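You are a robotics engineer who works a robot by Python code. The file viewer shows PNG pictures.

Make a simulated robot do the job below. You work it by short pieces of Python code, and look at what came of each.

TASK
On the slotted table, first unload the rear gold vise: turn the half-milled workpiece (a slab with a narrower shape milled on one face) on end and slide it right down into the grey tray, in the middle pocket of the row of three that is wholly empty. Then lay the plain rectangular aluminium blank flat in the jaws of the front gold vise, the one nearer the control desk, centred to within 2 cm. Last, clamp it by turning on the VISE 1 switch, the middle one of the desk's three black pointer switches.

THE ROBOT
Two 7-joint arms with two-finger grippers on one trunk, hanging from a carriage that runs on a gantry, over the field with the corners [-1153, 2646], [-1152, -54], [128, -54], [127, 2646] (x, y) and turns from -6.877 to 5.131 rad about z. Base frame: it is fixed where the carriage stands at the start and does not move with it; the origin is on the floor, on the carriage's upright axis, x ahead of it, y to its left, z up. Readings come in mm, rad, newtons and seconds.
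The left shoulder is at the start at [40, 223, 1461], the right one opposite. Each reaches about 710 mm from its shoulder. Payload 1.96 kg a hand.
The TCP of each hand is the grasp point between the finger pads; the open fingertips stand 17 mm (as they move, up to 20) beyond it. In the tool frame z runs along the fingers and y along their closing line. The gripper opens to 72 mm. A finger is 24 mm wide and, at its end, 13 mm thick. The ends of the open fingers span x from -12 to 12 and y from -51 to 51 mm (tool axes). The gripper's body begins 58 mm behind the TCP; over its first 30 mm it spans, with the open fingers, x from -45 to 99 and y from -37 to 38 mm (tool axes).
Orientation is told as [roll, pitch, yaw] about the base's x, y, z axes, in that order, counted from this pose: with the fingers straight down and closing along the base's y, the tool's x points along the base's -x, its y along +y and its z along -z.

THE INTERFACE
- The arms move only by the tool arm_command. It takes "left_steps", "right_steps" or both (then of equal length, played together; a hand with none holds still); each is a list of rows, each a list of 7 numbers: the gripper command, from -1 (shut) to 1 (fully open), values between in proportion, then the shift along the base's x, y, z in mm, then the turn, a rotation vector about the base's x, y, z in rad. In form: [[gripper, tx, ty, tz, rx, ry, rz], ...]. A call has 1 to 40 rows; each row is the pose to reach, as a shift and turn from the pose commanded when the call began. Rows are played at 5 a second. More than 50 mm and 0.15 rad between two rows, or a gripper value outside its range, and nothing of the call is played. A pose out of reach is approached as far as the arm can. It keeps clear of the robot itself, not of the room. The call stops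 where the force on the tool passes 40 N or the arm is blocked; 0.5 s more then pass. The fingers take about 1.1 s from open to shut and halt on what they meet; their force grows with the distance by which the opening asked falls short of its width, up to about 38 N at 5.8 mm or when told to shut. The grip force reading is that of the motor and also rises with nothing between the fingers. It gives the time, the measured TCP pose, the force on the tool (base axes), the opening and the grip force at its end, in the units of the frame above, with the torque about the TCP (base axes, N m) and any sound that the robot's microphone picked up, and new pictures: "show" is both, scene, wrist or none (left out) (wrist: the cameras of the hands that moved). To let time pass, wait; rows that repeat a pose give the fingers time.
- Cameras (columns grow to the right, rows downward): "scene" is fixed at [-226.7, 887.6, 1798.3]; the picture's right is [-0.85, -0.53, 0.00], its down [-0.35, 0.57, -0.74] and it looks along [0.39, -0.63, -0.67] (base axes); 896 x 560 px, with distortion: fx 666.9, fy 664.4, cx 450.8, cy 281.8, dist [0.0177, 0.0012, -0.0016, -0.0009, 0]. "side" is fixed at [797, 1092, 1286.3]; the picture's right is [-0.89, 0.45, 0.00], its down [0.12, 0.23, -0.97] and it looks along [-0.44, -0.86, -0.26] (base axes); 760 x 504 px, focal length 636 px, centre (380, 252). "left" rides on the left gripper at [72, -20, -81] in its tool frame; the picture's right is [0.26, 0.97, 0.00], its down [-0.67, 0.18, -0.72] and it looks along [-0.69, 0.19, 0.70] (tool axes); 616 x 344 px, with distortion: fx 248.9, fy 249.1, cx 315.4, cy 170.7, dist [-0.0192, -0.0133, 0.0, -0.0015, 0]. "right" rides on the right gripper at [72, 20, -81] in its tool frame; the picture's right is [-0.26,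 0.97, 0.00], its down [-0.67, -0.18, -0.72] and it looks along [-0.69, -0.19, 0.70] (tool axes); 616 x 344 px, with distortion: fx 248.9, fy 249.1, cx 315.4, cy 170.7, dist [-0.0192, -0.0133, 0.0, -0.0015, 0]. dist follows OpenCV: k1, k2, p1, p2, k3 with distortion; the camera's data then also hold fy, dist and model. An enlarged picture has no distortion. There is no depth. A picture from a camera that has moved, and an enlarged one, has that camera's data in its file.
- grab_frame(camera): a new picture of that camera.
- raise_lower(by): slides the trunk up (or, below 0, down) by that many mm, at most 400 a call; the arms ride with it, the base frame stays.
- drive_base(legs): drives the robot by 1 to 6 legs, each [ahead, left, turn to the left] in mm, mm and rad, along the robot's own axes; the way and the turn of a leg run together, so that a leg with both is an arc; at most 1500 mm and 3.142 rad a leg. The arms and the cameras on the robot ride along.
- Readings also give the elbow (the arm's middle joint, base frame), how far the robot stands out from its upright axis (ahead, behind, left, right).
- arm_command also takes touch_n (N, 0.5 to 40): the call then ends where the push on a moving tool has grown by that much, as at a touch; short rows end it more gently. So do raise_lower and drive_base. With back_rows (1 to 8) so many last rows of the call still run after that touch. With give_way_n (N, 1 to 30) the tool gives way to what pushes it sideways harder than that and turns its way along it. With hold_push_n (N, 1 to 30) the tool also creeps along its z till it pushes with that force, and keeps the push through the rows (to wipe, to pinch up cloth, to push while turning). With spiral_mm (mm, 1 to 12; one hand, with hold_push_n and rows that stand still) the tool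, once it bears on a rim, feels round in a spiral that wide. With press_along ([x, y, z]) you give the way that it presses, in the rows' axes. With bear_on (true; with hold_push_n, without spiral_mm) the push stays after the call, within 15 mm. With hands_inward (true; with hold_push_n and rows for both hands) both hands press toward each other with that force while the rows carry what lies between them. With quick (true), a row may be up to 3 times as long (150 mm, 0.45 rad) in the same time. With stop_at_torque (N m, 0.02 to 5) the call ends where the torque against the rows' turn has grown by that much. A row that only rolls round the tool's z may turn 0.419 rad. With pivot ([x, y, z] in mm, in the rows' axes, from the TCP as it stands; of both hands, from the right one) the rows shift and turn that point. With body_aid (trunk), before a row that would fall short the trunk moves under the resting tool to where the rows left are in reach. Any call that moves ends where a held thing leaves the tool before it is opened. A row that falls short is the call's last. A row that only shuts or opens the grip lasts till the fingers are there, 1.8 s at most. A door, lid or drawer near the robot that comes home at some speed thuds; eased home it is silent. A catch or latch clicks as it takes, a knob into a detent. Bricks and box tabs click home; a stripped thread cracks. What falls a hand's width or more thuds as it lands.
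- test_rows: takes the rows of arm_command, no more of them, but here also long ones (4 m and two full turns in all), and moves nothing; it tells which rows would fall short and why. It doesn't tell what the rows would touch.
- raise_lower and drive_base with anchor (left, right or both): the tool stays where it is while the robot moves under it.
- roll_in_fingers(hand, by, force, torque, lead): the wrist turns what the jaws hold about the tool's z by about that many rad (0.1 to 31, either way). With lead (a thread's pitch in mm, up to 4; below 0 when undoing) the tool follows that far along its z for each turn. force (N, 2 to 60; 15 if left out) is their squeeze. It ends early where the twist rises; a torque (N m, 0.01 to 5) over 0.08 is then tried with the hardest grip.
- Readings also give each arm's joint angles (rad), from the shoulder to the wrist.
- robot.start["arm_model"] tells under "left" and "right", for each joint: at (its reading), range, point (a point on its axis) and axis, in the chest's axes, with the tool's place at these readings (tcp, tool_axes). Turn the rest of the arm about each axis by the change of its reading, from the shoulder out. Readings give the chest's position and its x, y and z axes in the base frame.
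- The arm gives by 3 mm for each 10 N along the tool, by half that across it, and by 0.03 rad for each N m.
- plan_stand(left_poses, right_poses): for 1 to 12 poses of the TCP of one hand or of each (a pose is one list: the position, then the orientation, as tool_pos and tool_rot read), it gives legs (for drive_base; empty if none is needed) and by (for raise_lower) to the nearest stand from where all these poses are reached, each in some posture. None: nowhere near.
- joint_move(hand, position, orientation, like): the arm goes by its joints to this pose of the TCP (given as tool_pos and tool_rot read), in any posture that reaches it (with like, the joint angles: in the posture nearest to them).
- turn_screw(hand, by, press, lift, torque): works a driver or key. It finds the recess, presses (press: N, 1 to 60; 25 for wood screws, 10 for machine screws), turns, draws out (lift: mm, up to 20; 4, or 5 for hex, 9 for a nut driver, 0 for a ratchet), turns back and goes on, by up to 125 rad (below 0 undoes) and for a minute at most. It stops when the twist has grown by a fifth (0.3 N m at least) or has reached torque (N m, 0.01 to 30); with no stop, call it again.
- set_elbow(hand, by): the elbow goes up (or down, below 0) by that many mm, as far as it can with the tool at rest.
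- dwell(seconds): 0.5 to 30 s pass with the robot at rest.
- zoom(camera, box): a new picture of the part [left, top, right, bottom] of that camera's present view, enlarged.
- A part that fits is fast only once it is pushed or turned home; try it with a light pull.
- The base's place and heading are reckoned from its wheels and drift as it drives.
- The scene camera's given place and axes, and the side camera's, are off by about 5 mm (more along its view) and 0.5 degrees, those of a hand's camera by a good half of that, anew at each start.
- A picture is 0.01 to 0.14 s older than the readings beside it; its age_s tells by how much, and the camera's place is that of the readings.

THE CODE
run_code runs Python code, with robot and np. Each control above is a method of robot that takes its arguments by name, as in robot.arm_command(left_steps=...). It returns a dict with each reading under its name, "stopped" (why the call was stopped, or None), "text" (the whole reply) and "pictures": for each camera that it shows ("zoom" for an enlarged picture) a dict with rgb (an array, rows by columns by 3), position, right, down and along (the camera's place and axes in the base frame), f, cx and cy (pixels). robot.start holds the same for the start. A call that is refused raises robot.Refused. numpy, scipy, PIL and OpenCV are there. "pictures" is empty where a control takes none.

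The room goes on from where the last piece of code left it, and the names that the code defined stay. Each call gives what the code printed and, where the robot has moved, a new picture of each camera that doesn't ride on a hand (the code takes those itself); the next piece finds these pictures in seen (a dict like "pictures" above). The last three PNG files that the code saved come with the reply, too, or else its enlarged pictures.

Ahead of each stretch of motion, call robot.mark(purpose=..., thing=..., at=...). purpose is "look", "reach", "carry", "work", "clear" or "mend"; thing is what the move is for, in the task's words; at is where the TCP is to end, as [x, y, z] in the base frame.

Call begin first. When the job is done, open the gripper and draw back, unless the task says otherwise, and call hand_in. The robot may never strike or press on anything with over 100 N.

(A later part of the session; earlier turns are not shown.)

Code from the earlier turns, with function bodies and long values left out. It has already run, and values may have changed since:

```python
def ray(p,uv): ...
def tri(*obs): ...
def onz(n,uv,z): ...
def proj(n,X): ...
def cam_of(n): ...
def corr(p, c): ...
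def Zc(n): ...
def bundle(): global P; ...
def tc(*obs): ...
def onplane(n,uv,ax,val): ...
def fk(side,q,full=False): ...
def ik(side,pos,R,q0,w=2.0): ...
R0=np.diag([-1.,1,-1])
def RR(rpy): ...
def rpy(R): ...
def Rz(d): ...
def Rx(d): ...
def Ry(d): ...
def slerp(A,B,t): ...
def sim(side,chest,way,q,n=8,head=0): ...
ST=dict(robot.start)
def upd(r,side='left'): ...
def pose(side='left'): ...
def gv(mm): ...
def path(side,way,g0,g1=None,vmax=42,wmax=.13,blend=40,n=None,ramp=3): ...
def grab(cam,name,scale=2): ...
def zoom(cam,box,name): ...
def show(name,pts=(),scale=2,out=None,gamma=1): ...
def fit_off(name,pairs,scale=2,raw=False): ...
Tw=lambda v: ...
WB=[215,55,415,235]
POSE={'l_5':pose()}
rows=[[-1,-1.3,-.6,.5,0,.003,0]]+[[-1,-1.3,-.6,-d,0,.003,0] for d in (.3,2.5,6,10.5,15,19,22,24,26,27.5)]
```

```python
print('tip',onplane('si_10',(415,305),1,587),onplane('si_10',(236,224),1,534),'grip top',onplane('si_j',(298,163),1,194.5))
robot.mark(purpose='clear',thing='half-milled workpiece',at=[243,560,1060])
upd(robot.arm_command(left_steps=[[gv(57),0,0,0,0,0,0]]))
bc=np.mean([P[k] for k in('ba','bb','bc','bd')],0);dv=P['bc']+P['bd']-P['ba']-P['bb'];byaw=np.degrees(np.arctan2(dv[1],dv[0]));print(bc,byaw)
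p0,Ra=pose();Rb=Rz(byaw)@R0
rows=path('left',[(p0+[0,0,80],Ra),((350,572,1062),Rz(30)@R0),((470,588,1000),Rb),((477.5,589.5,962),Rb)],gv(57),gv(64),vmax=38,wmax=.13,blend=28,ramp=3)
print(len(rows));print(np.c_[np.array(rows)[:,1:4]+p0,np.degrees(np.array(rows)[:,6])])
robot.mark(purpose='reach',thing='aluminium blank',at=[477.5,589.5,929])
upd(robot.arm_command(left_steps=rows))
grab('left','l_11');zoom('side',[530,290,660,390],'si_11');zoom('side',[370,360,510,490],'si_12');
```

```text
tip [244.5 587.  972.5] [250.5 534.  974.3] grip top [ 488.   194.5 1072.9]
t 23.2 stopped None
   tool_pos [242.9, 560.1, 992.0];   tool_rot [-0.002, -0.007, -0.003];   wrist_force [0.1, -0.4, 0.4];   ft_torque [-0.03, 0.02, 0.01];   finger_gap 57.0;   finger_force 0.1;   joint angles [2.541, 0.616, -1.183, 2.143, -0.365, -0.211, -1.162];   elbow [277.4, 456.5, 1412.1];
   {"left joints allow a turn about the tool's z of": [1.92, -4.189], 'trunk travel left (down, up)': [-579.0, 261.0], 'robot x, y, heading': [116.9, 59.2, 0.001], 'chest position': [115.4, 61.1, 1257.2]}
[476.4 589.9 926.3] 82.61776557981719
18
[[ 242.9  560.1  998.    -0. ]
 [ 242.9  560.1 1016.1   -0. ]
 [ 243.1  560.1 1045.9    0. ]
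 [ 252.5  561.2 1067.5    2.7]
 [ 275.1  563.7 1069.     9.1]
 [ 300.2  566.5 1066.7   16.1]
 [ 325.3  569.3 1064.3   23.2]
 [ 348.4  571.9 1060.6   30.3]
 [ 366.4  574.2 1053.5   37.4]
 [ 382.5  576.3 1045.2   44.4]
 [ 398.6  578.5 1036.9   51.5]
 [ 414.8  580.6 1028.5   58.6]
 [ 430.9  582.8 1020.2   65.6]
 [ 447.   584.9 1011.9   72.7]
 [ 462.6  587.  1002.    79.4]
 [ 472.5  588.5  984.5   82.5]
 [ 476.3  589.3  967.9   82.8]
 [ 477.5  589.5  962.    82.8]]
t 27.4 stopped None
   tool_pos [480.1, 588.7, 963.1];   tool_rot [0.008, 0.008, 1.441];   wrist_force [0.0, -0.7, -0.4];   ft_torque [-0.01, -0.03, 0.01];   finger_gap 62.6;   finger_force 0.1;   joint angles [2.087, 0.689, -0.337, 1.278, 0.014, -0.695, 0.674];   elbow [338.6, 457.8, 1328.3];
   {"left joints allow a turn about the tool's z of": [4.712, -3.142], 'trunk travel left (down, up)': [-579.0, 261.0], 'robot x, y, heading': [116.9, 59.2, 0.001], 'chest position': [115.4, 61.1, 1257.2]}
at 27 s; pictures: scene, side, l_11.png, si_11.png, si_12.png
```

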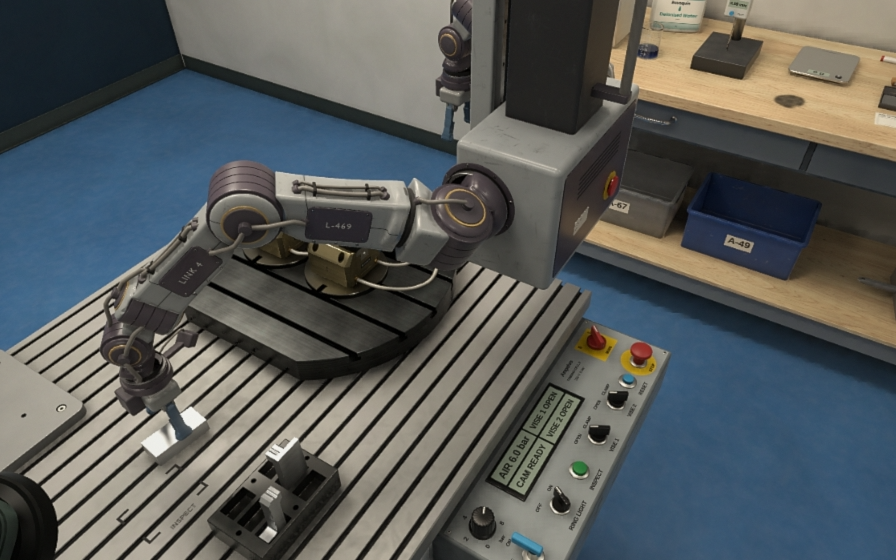

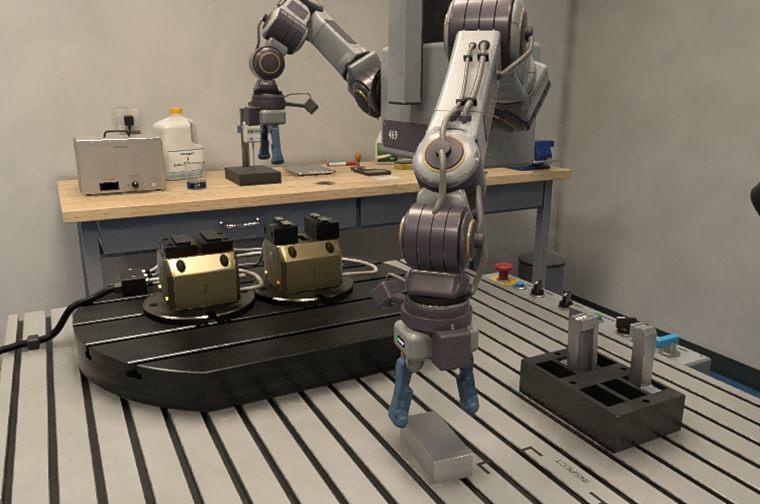

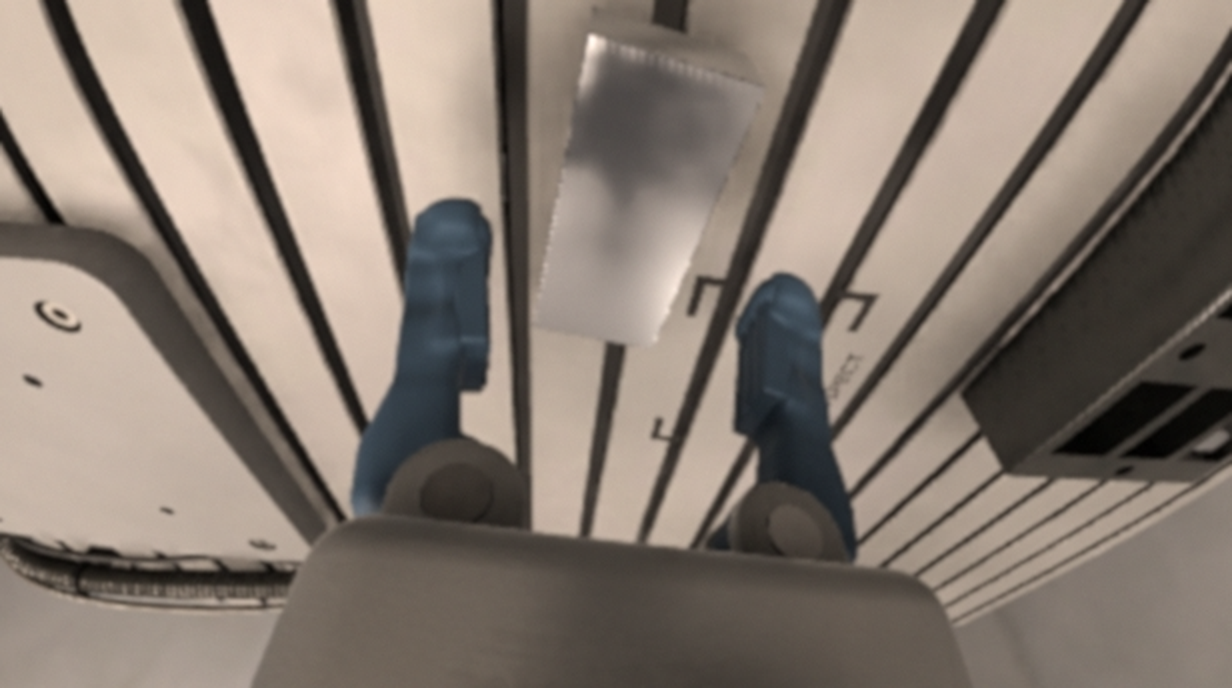

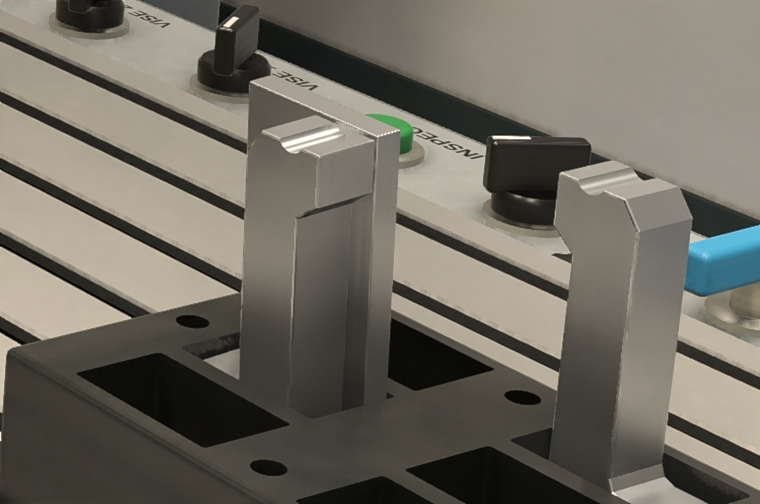

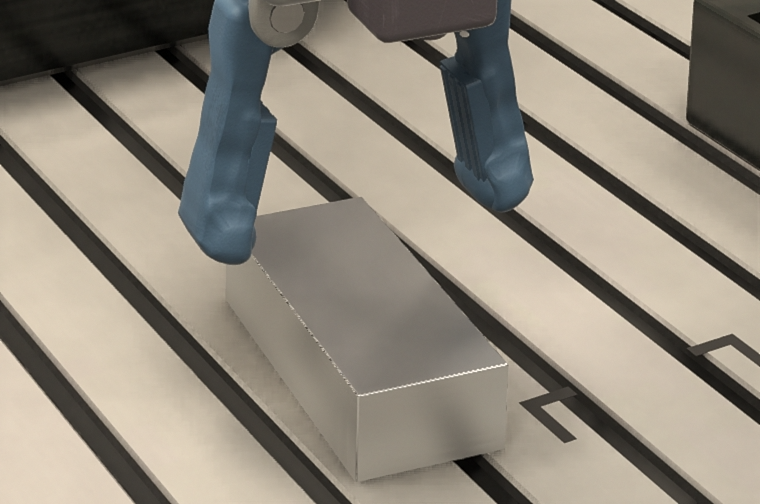

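```python
zoom('left',[225,0,425,185],'l_13');show('l_13',[P[k] for k in('ba','bb','bc','bd')],scale=2)
print(fit_off('l_11',[(P['ba'],(590,35)),(P['bb'],(763,90)),(P['bc'],(656,345)),(P['bd'],(535,324))]))
print([2*proj(Zc('l_13'),P[k]) for k in('ba','bb','bc','bd')])
zoom('scene',[240,410,350,510],'sc_11');
```

```text
(array([ 0.6,  0.6, -3. ]), np.float64(1.750548779269593))
[array([508.8,  77.4]), array([836.7, 173.1]), array([622.4, 656.4]), array([405.1, 617.1])]
at 27 s; pictures: l_13.png, sc_11.png
```

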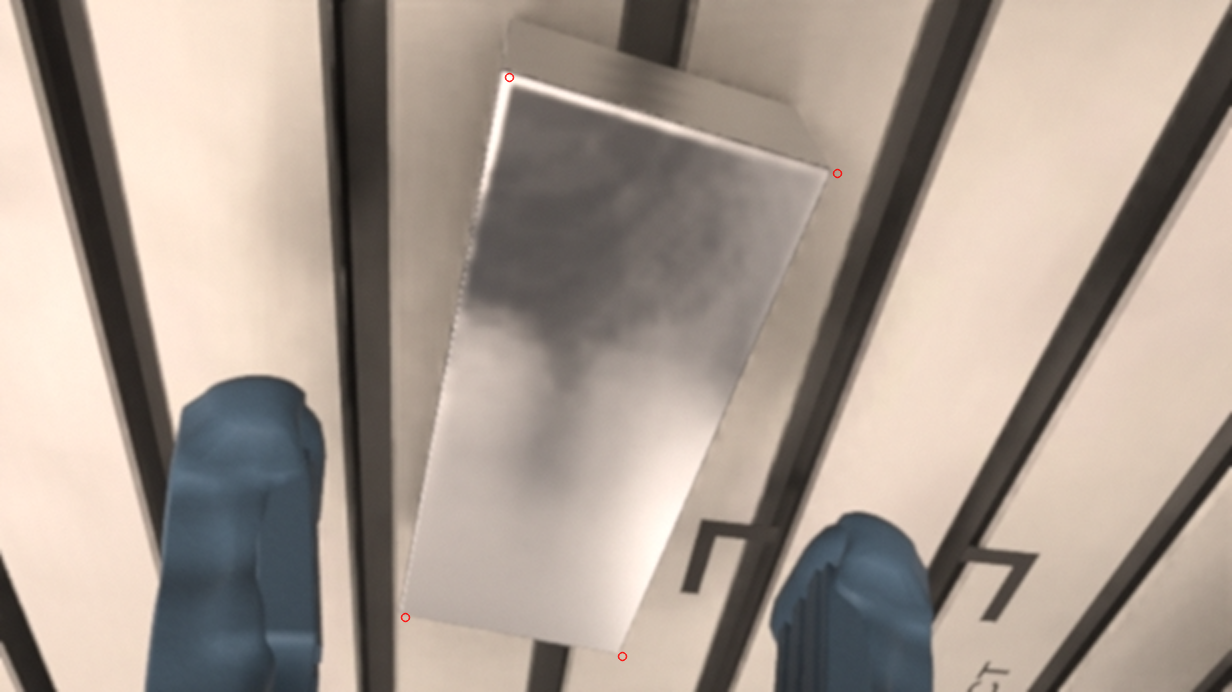

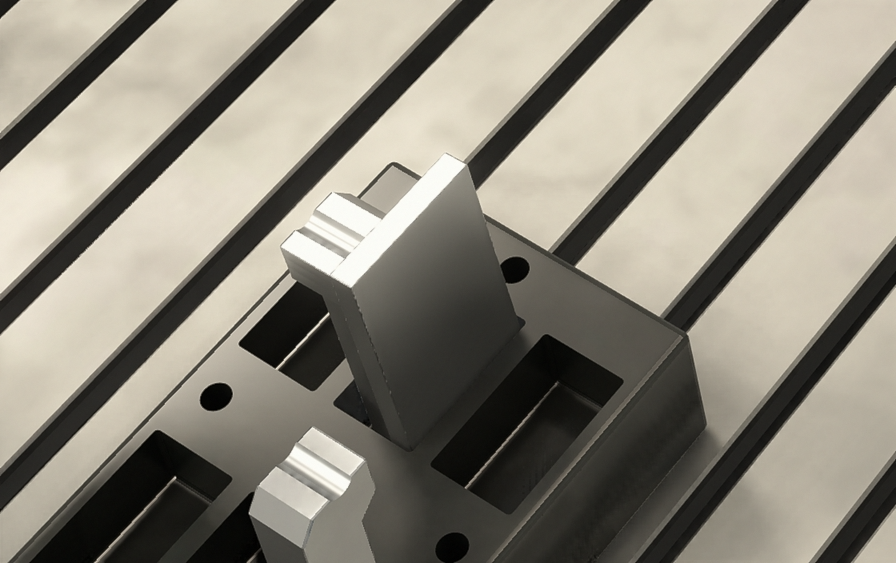

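```python
print('workpiece top',tc(('sc_11',(466,163)),('si_11',(272,75))),tc(('sc_11',(350,288)),('si_11',(401,130))))
print(fit_off('l_13',[(P['ba'],(503,71)),(P['bb'],(829,171)),(P['bc'],(620,653)),(P['bd'],(402,615))]))
robot.mark(purpose='reach',thing='aluminium blank',at=[477.3,589.3,928.8])
rows=[[gv(64),-2.6*u,.5*u,-34.2*s,-.005*u,-.004*u,0] for s,u in ((.12,.3),(.38,.7),(.68,1),(.9,1),(1,1))]
upd(robot.arm_command(left_steps=rows))
upd(robot.arm_command(left_steps=[[-1,0,0,0,0,0,0]]))
BB=[215,0,445,230]
zoom('left',BB,'l_14');POSE['l_14']=pose();show('l_14',[P[k] for k in('ba','bb','bc','bd')],scale=2)
zoom('side',[385,400,490,490],'si_14');zoom('scene',[125,395,225,475],'sc_14');
```

```text
workpiece top (array([ 247.7,  538.8, 1014.6]), array([0., 0.])) (array([ 247.6,  580.7, 1014.6]), array([0.1, 0.1]))
(array([ 0.7, -0.2, -0.5]), np.float64(1.1037029317498082))
t 28.8 stopped None
   tool_pos [476.0, 589.7, 929.6];   tool_rot [-0.005, 0.009, 1.438];   wrist_force [0.1, 0.1, 0.3];   ft_torque [-0.02, 0.0, -0.03];   finger_gap 62.6;   finger_force 0.1;   joint angles [1.963, 0.724, -0.269, 1.22, -0.014, -0.644, 0.681];   elbow [341.0, 462.1, 1305.1];
   {"left joints allow a turn about the tool's z of": [4.887, -3.142], 'trunk travel left (down, up)': [-579.0, 261.0], 'robot x, y, heading': [116.9, 59.2, 0.001], 'chest position': [115.4, 61.1, 1257.2]}
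t 30.1 stopped None
   tool_pos [476.2, 589.8, 929.5];   tool_rot [-0.008, 0.008, 1.439];   wrist_force [-1.4, 0.4, 0.1];   ft_torque [-0.03, -0.02, -0.01];   finger_gap 42.0;   finger_force 36.6;   joint angles [1.963, 0.724, -0.269, 1.22, -0.014, -0.642, 0.681];   elbow [341.0, 462.1, 1305.1];
   {"left joints allow a turn about the tool's z of": [4.887, -3.142], 'trunk travel left (down, up)': [-579.0, 261.0], 'robot x, y, heading': [116.9, 59.2, 0.001], 'chest position': [115.4, 61.1, 1257.2]}
at 30 s; pictures: scene, side, l_14.png, si_14.png, sc_14.png
```

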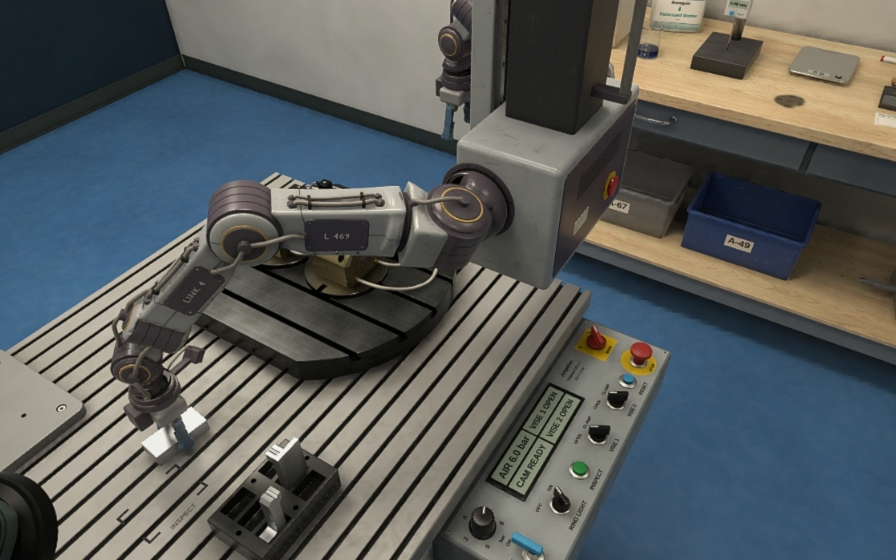

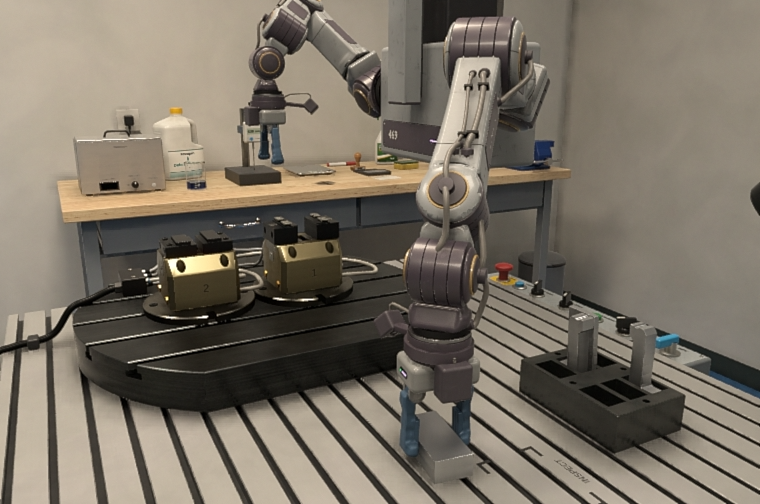

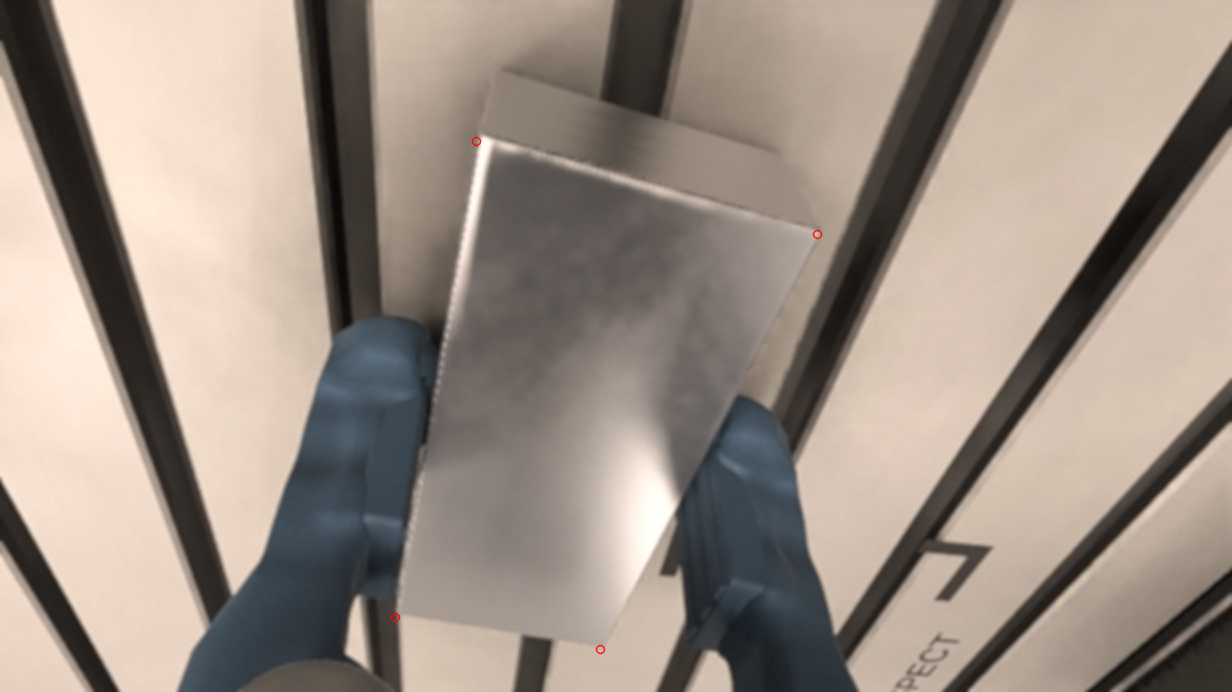

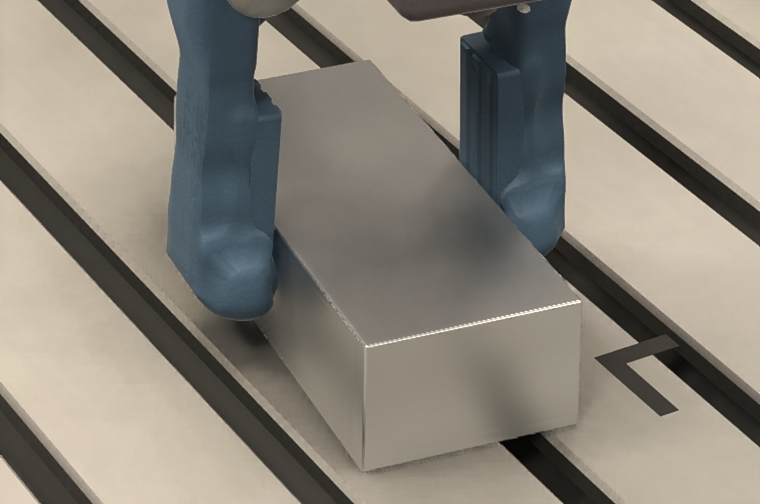

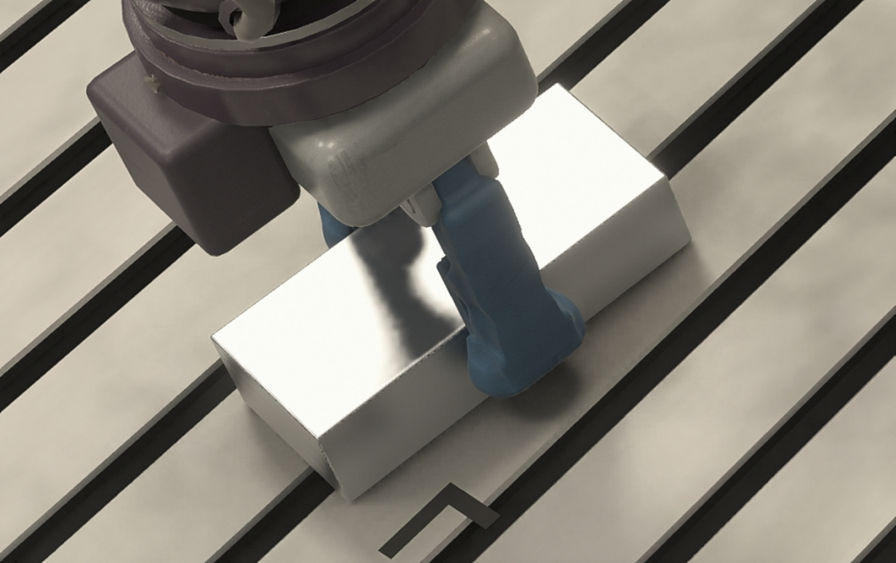

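```python
p0,Ra=pose();Rv=Rz(90-byaw)@Ra
rows=path('left',[(p0+[0,0,55],Ra),((468,340,1140),Rv),((464,172,1140),Rv),((464,170.5,1110),Rv)],-1,-1,vmax=38,blend=30,ramp=4)
print(len(rows));print(np.array(rows)[:,1:4]+p0)
t=robot.test_rows(left_steps=rows)['text'];print(t)
if t.startswith('every row'):
    robot.mark(purpose='carry',thing='aluminium blank',at=[464,170.3,1096])
    upd(robot.arm_command(left_steps=rows))
    zoom('left',BB,'l_15');POSE['l_15']=pose();show('l_15',[],scale=2)
    zoom('side',[250,190,355,260],'si_15');zoom('scene',[300,190,385,255],'sc_15')
```

```text
19
[[ 476.2  589.8  934.1]
 [ 476.2  589.8  947.7]
 [ 476.1  587.4  969.2]
 [ 475.6  573.   993.1]
 [ 474.7  543.6 1013.3]
 [ 473.7  512.6 1032.6]
 [ 472.6  481.6 1051.8]
 [ 471.6  450.6 1071.1]
 [ 470.6  419.7 1090.4]
 [ 469.6  388.7 1109.7]
 [ 468.6  357.6 1128.3]
 [ 467.6  324.  1138.8]
 [ 466.8  287.9 1140. ]
 [ 465.9  251.4 1140. ]
 [ 465.   214.9 1140. ]
 [ 464.4  186.7 1136.2]
 [ 464.   172.3 1127.3]
 [ 464.   170.7 1114.6]
 [ 464.   170.5 1110. ]]
every row is in reach
t 34.5 stopped None
   tool_pos [465.5, 170.5, 1107.9];   tool_rot [-0.006, 0.011, 1.572];   wrist_force [0.4, -0.3, -3.4];   ft_torque [-0.02, -0.03, -0.04];   finger_gap 42.0;   finger_force 36.7;   joint angles [2.656, -0.003, 0.468, 2.03, 0.255, -0.644, 1.833];   elbow [297.4, 273.6, 1472.2];
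   {"left joints allow a turn about the tool's z of": [2.269, -1.222], 'trunk travel left (down, up)': [-579.0, 261.0], 'robot x, y, heading': [116.9, 59.2, 0.001], 'chest position': [115.3, 61.1, 1257.2]}
at 34 s; pictures: scene, side, l_15.png, si_15.png, sc_15.png
```

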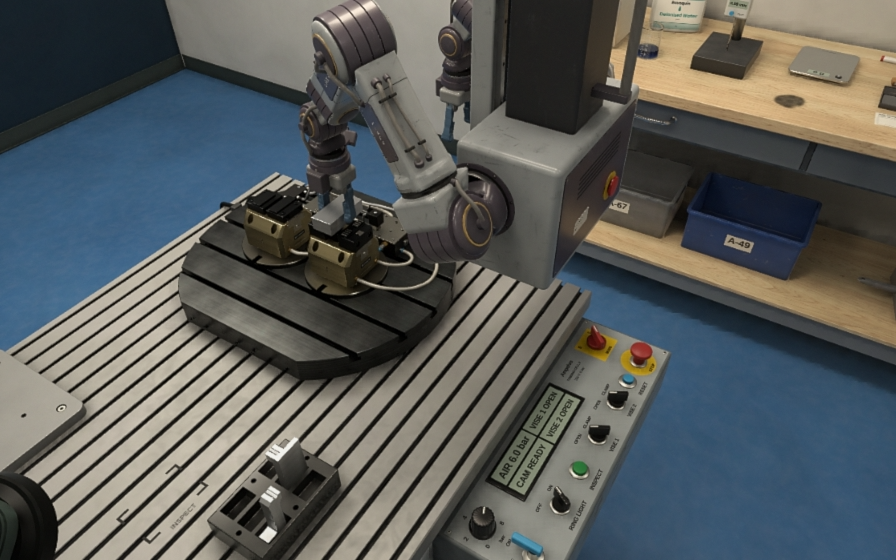

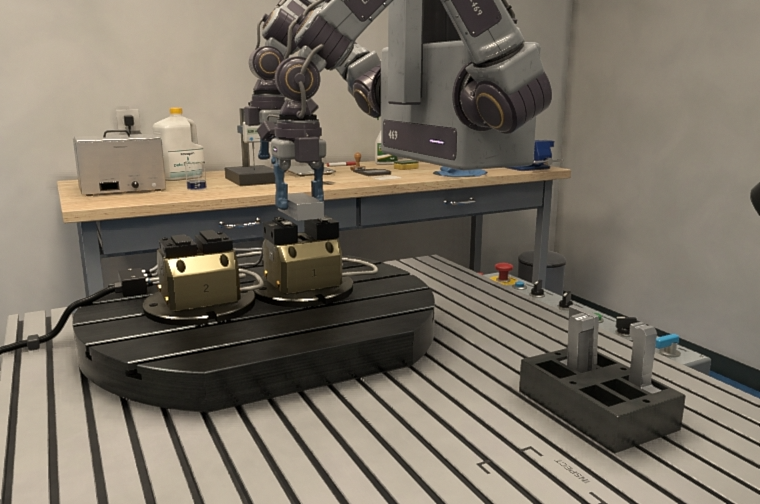

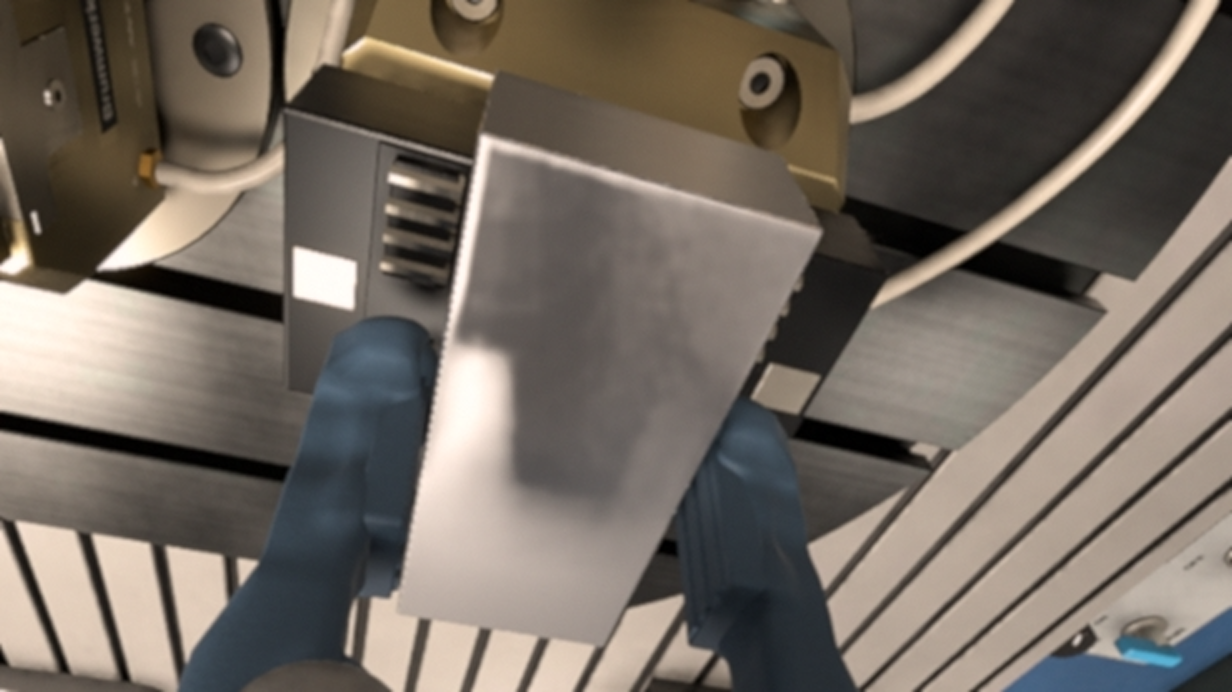

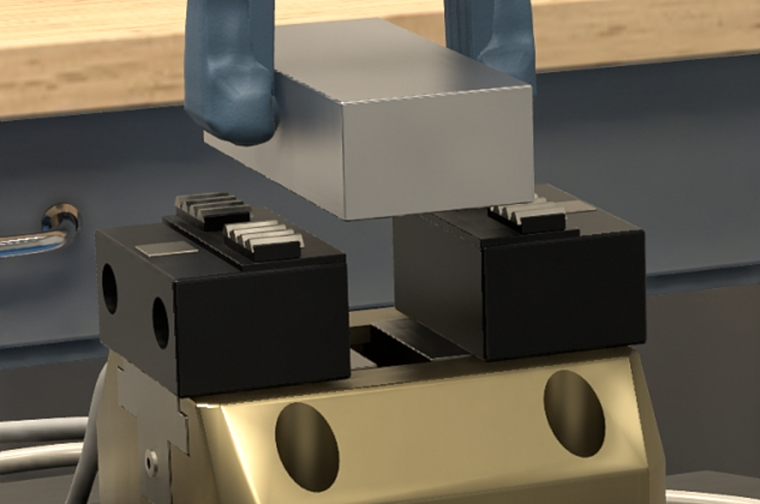

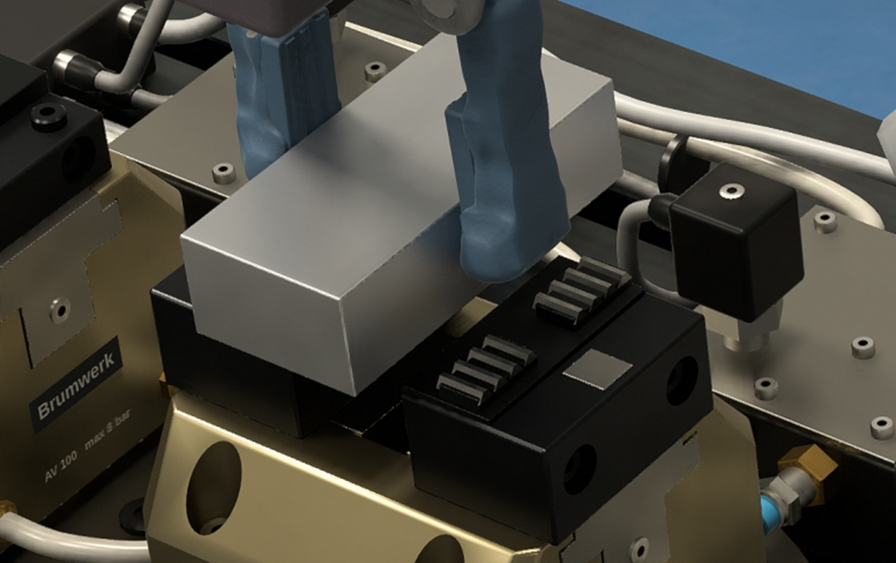

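```python
Q={}
for n,a,b in [('d',(181,236),(342,102)),('c',(340,300),(532,85)),('b',(611,80),(381,18)),('d0',(197,333),(345,220)),('c0',(354,397),(534,200))]:
    Q[n],e=tc(('sc_15',a),('si_15',b));print(n,Q[n],e)
print((Q['d']+Q['b'])/2)
```

```text
d [ 484.9  215.6 1104.4] [0.1 0.1]
c [ 443.4  215.6 1104.4] [0. 0.]
b [ 443.6  126.8 1104.6] [0.2 0.2]
d0 [ 485.1  215.8 1079.9] [0.2 0.2]
c0 [ 443.6  215.8 1080. ] [0.1 0.1]
[ 464.2  171.2 1104.5]
at 34 s; pictures: none, as the robot has not moved
```

```python
robot.mark(purpose='carry',thing='aluminium blank',at=[465,169.8,1096])
rows=[[-1,-.3*min(1,d/7),-.7*min(1,d/7),-d,0,0,0] for d in (3,7,10,12,13.5,15,16)]
upd(robot.arm_command(left_steps=rows,touch_n=5))
zoom('side',[250,190,355,260],'si_16');zoom('scene',[300,190,385,255],'sc_16');
```

```text
t 36.1 stopped stopped in row 6 (left hand): the force on the tool changed by as much as was asked; the commanded pose now lies on the row's line, as far along as the tool got
   tool_pos [463.7, 168.9, 1096.6];   tool_rot [-0.006, 0.011, 1.572];   wrist_force [-0.1, 0.3, -2.5];   ft_torque [0.04, 0.0, 0.0];   finger_gap 42.0;   finger_force 36.0;   joint angles [2.627, -0.014, 0.469, 2.035, 0.253, -0.607, 1.841];   elbow [306.7, 269.3, 1470.8];
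   {"left joints allow a turn about the tool's z of": [2.269, -1.222], 'trunk travel left (down, up)': [-579.0, 261.0], 'robot x, y, heading': [116.9, 59.2, 0.001], 'chest position': [115.3, 61.1, 1257.2], 'stopped in row 6 (left hand)': "the force on the tool changed by as much as was asked; the commanded pose now lies on the row's line, as far along as the tool got"}
at 36 s; pictures: scene, side, si_16.png, sc_16.png
```

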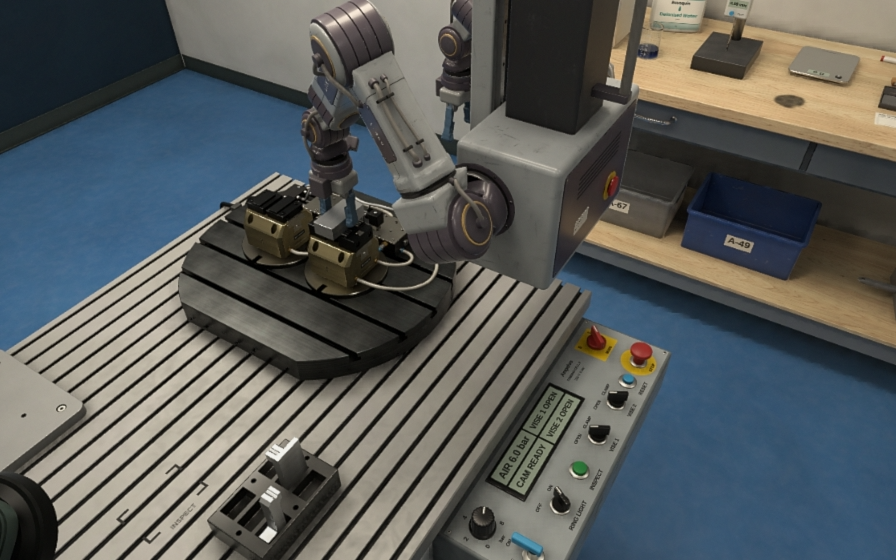

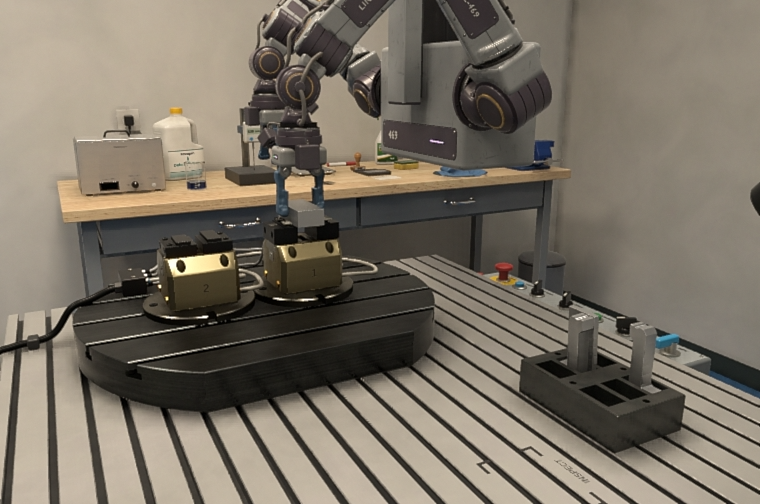

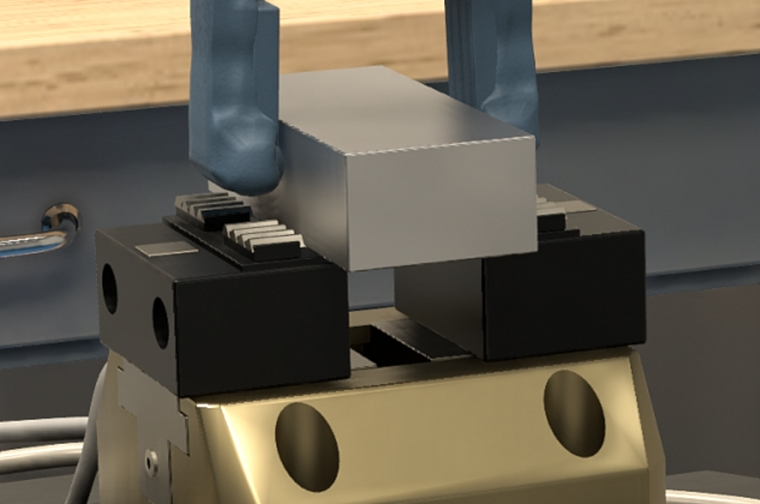

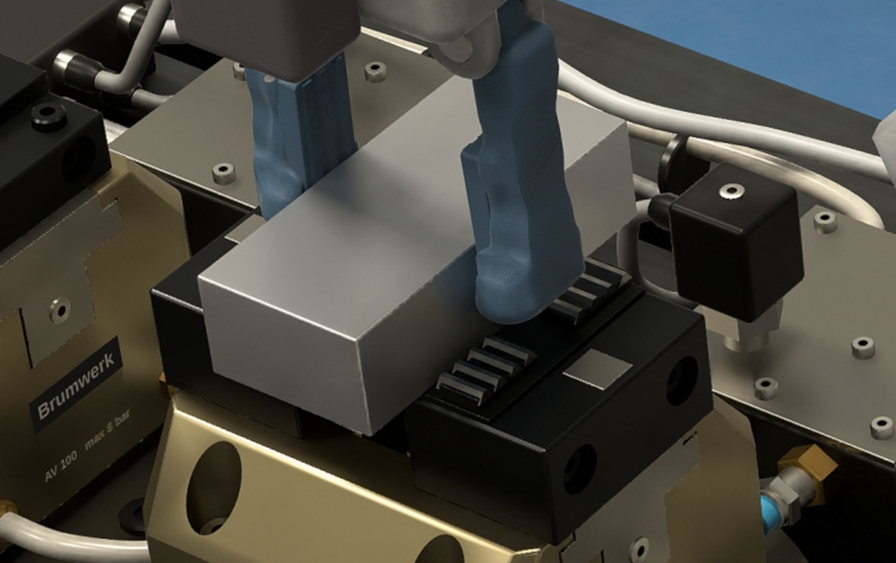

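```python
robot.mark(purpose='clear',thing='aluminium blank',at=[464,169,1145])
upd(robot.arm_command(left_steps=[[gv(56),0,0,0,0,0,0]]+[[gv(56),0,0,d,0,0,0] for d in (8,24,40,48)]))
zoom('side',[250,190,355,260],'si_17');zoom('scene',[300,190,385,255],'sc_17');
print('table edge',onplane('sc_d',(300,215),2,901.8),onplane('sc_d',(200,375),2,901.8))
sim('left',np.array([-428.,80,1257]),[('hov',(-80,190,915),Rz(31)@R0),('sw',(-80,190,877),Rz(31)@R0),('sw2',(-80,190,877),Rz(-35)@R0)],np.array(ST['left_joint angles']))
if ST['stopped'] is None and ST['left_tool_pos'][2]>1138:
    robot.mark(purpose='reach',thing='VISE 1 switch',at=[-80,190,877])
    upd(robot.drive_base(legs=[[-535,18,0]]))
    grab('left','l_17')
```

```text
t 38.0 stopped None
   tool_pos [462.8, 167.9, 1146.2];   tool_rot [-0.006, 0.011, 1.572];   wrist_force [0.1, -0.4, 0.2];   ft_torque [0.01, 0.02, 0.0];   finger_gap 56.1;   finger_force 0.0;   joint angles [2.754, 0.023, 0.494, 2.011, 0.271, -0.766, 1.833];   elbow [275.7, 279.2, 1489.9];
   {"left joints allow a turn about the tool's z of": [2.618, -1.396], 'trunk travel left (down, up)': [-579.0, 261.0], 'robot x, y, heading': [116.9, 59.2, 0.001], 'chest position': [115.4, 61.2, 1257.2]}
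table edge [ 68.4 257.9 901.8] [ 61.8 411.5 901.8]
hov [2.01, -0.11, 0.37, 1.83, 0.29, -0.19, 0.75] err 0.0 elbow [-143.6  263.1 1342.9]
sw [1.86, -0.1, 0.37, 1.73, 0.33, -0.14, 0.7] err 0.0 elbow [-133.1  265.9 1305.7]
sw2 [1.86, -0.11, 0.37, 1.73, 0.32, -0.14, -0.45] err 0.0 elbow [-133.5  264.4 1306.3]
t 41.3 stopped None
   tool_pos [-71.7, 184.9, 1145.3];   tool_rot [-0.006, 0.01, 1.583];   wrist_force [-1.4, -1.0, -0.1];   ft_torque [-0.01, -0.02, -0.02];   finger_gap 56.1;   finger_force 0.1;   joint angles [2.752, 0.021, 0.496, 2.009, 0.269, -0.766, 1.833];   elbow [-260.1, 293.5, 1486.1];
   {'trunk travel left (down, up)': [-579.0, 261.0], 'robot x, y, heading': [-418.5, 77.6, 0.016], 'chest position': [-418.4, 74.6, 1255.8]}
at 41 s; pictures: scene, side, si_17.png, sc_17.png, l_17.png
```

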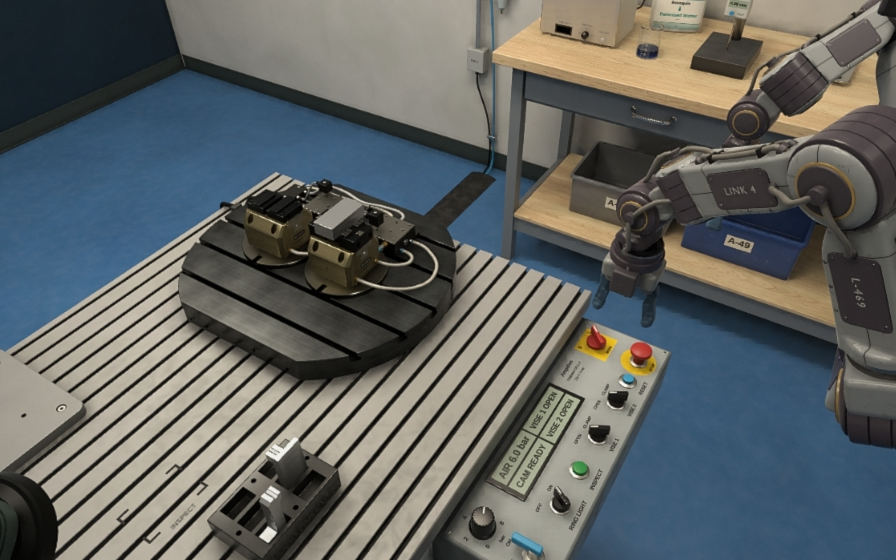

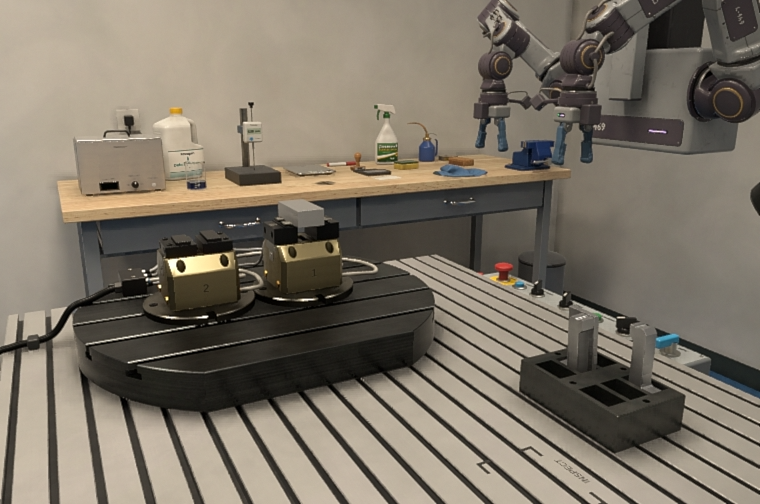

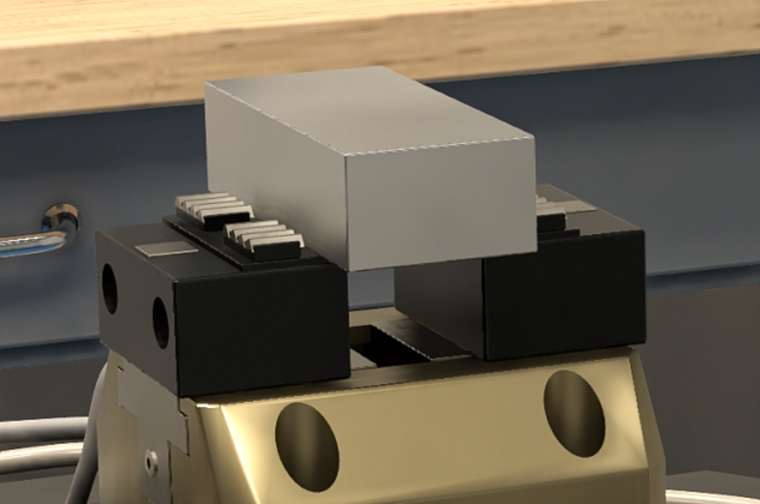

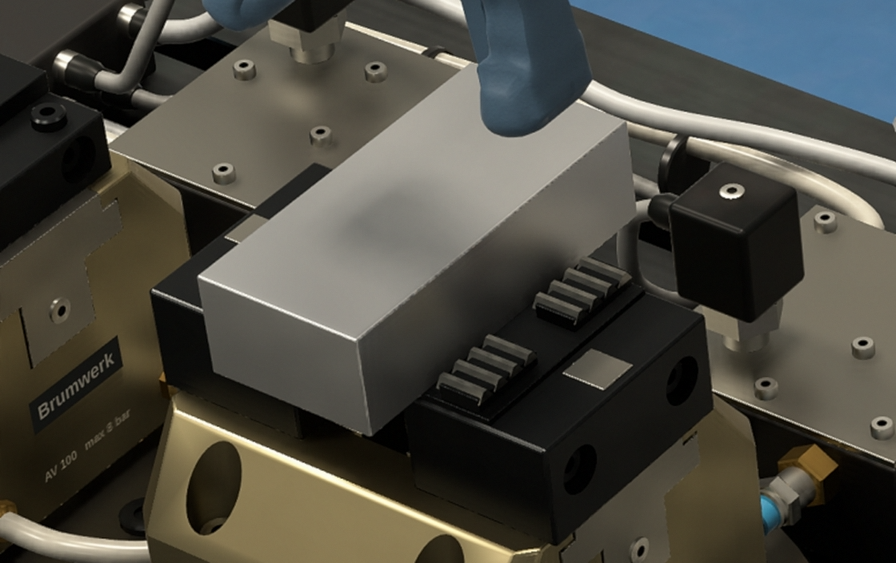

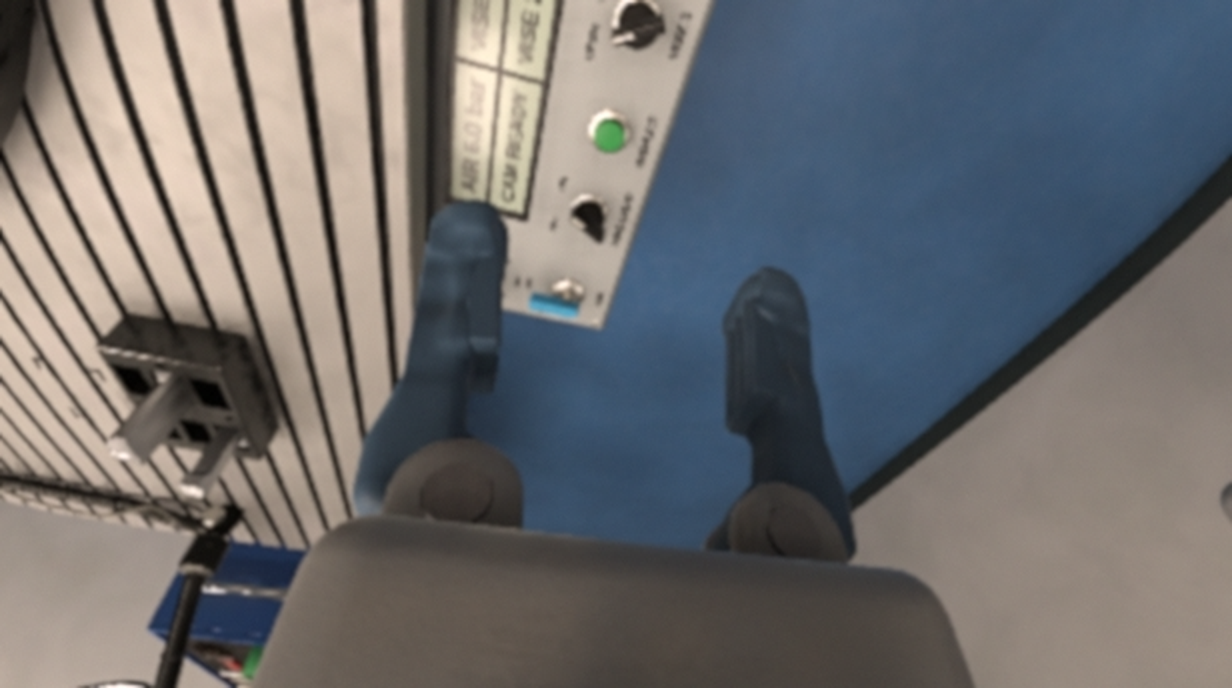

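```python
SW=[np.array(v) for v in [(-65.5,199.1,871.3),(-76.5,192.6,871.8),(-79.6,267.6,852.3),(-65.6,333.3,871.7)]]
zoom('left',[250,0,380,80],'l_18');show('l_18',SW,scale=2)
print([2*proj(Zc('l_18'),x) for x in SW])
```

```text
[array([542.6, 186.1]), array([624.7, 162.8]), array([524.8, 595.1]), array([368. , 940.8])]
at 41 s; pictures: l_18.png
```

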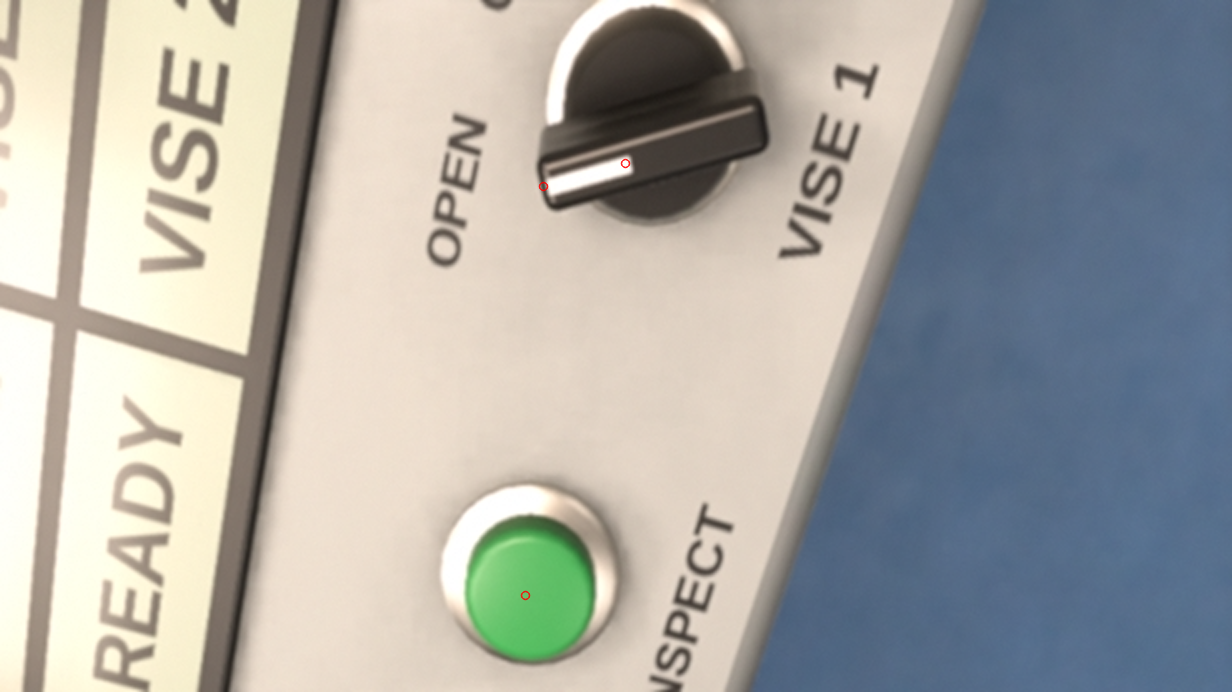

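```python
cs=[onplane('l_18',np.array(uv)/2,2,870.5) for uv in [(536,158),(549,213),(772,147),(762,93)]];sc=np.mean(cs,0);dv=cs[0]+cs[1]-cs[2]-cs[3];syaw=np.degrees(np.arctan2(dv[1],dv[0]));print(cs,sc,syaw)
Rs=Rz(syaw)@R0
rows=path('left',[((sc[0],sc[1],945),Rs),((sc[0],sc[1],906),Rs)],gv(56),gv(30),vmax=38,blend=25,ramp=3)
robot.mark(purpose='reach',thing='VISE 1 switch',at=[float(sc[0]),float(sc[1]),877])
upd(robot.arm_command(left_steps=rows))
zoom('left',[240,20,400,170],'l_19');show('l_19',SW,scale=2,gamma=.7)
zoom('scene',[550,370,660,470],'sc_19');zoom('side',[520,250,620,325],'si_19');
```

```text
[array([-63.6, 196. , 870.5]), array([-67.4, 202.5, 870.5]), array([-97.1, 184.8, 870.5]), array([-93.5, 178.7, 870.5])] [-80.4 190.5 870.5] 30.44681135143428
t 44.6 stopped None
   tool_pos [-80.5, 190.6, 905.9];   tool_rot [0.002, -0.001, 0.528];   wrist_force [-0.4, -0.6, -0.1];   ft_torque [0.0, -0.01, 0.01];   finger_gap 29.0;   finger_force 0.1;   joint angles [2.016, -0.199, 0.278, 1.852, 0.169, -0.159, 0.785];   elbow [-137.5, 239.6, 1337.1];
   {"left joints allow a turn about the tool's z of": [3.84, -2.618], 'trunk travel left (down, up)': [-579.0, 261.0], 'robot x, y, heading': [-418.9, 77.6, 0.016], 'chest position': [-418.7, 74.6, 1255.5]}
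at 45 s; pictures: scene, side, l_19.png, sc_19.png, si_19.png
```

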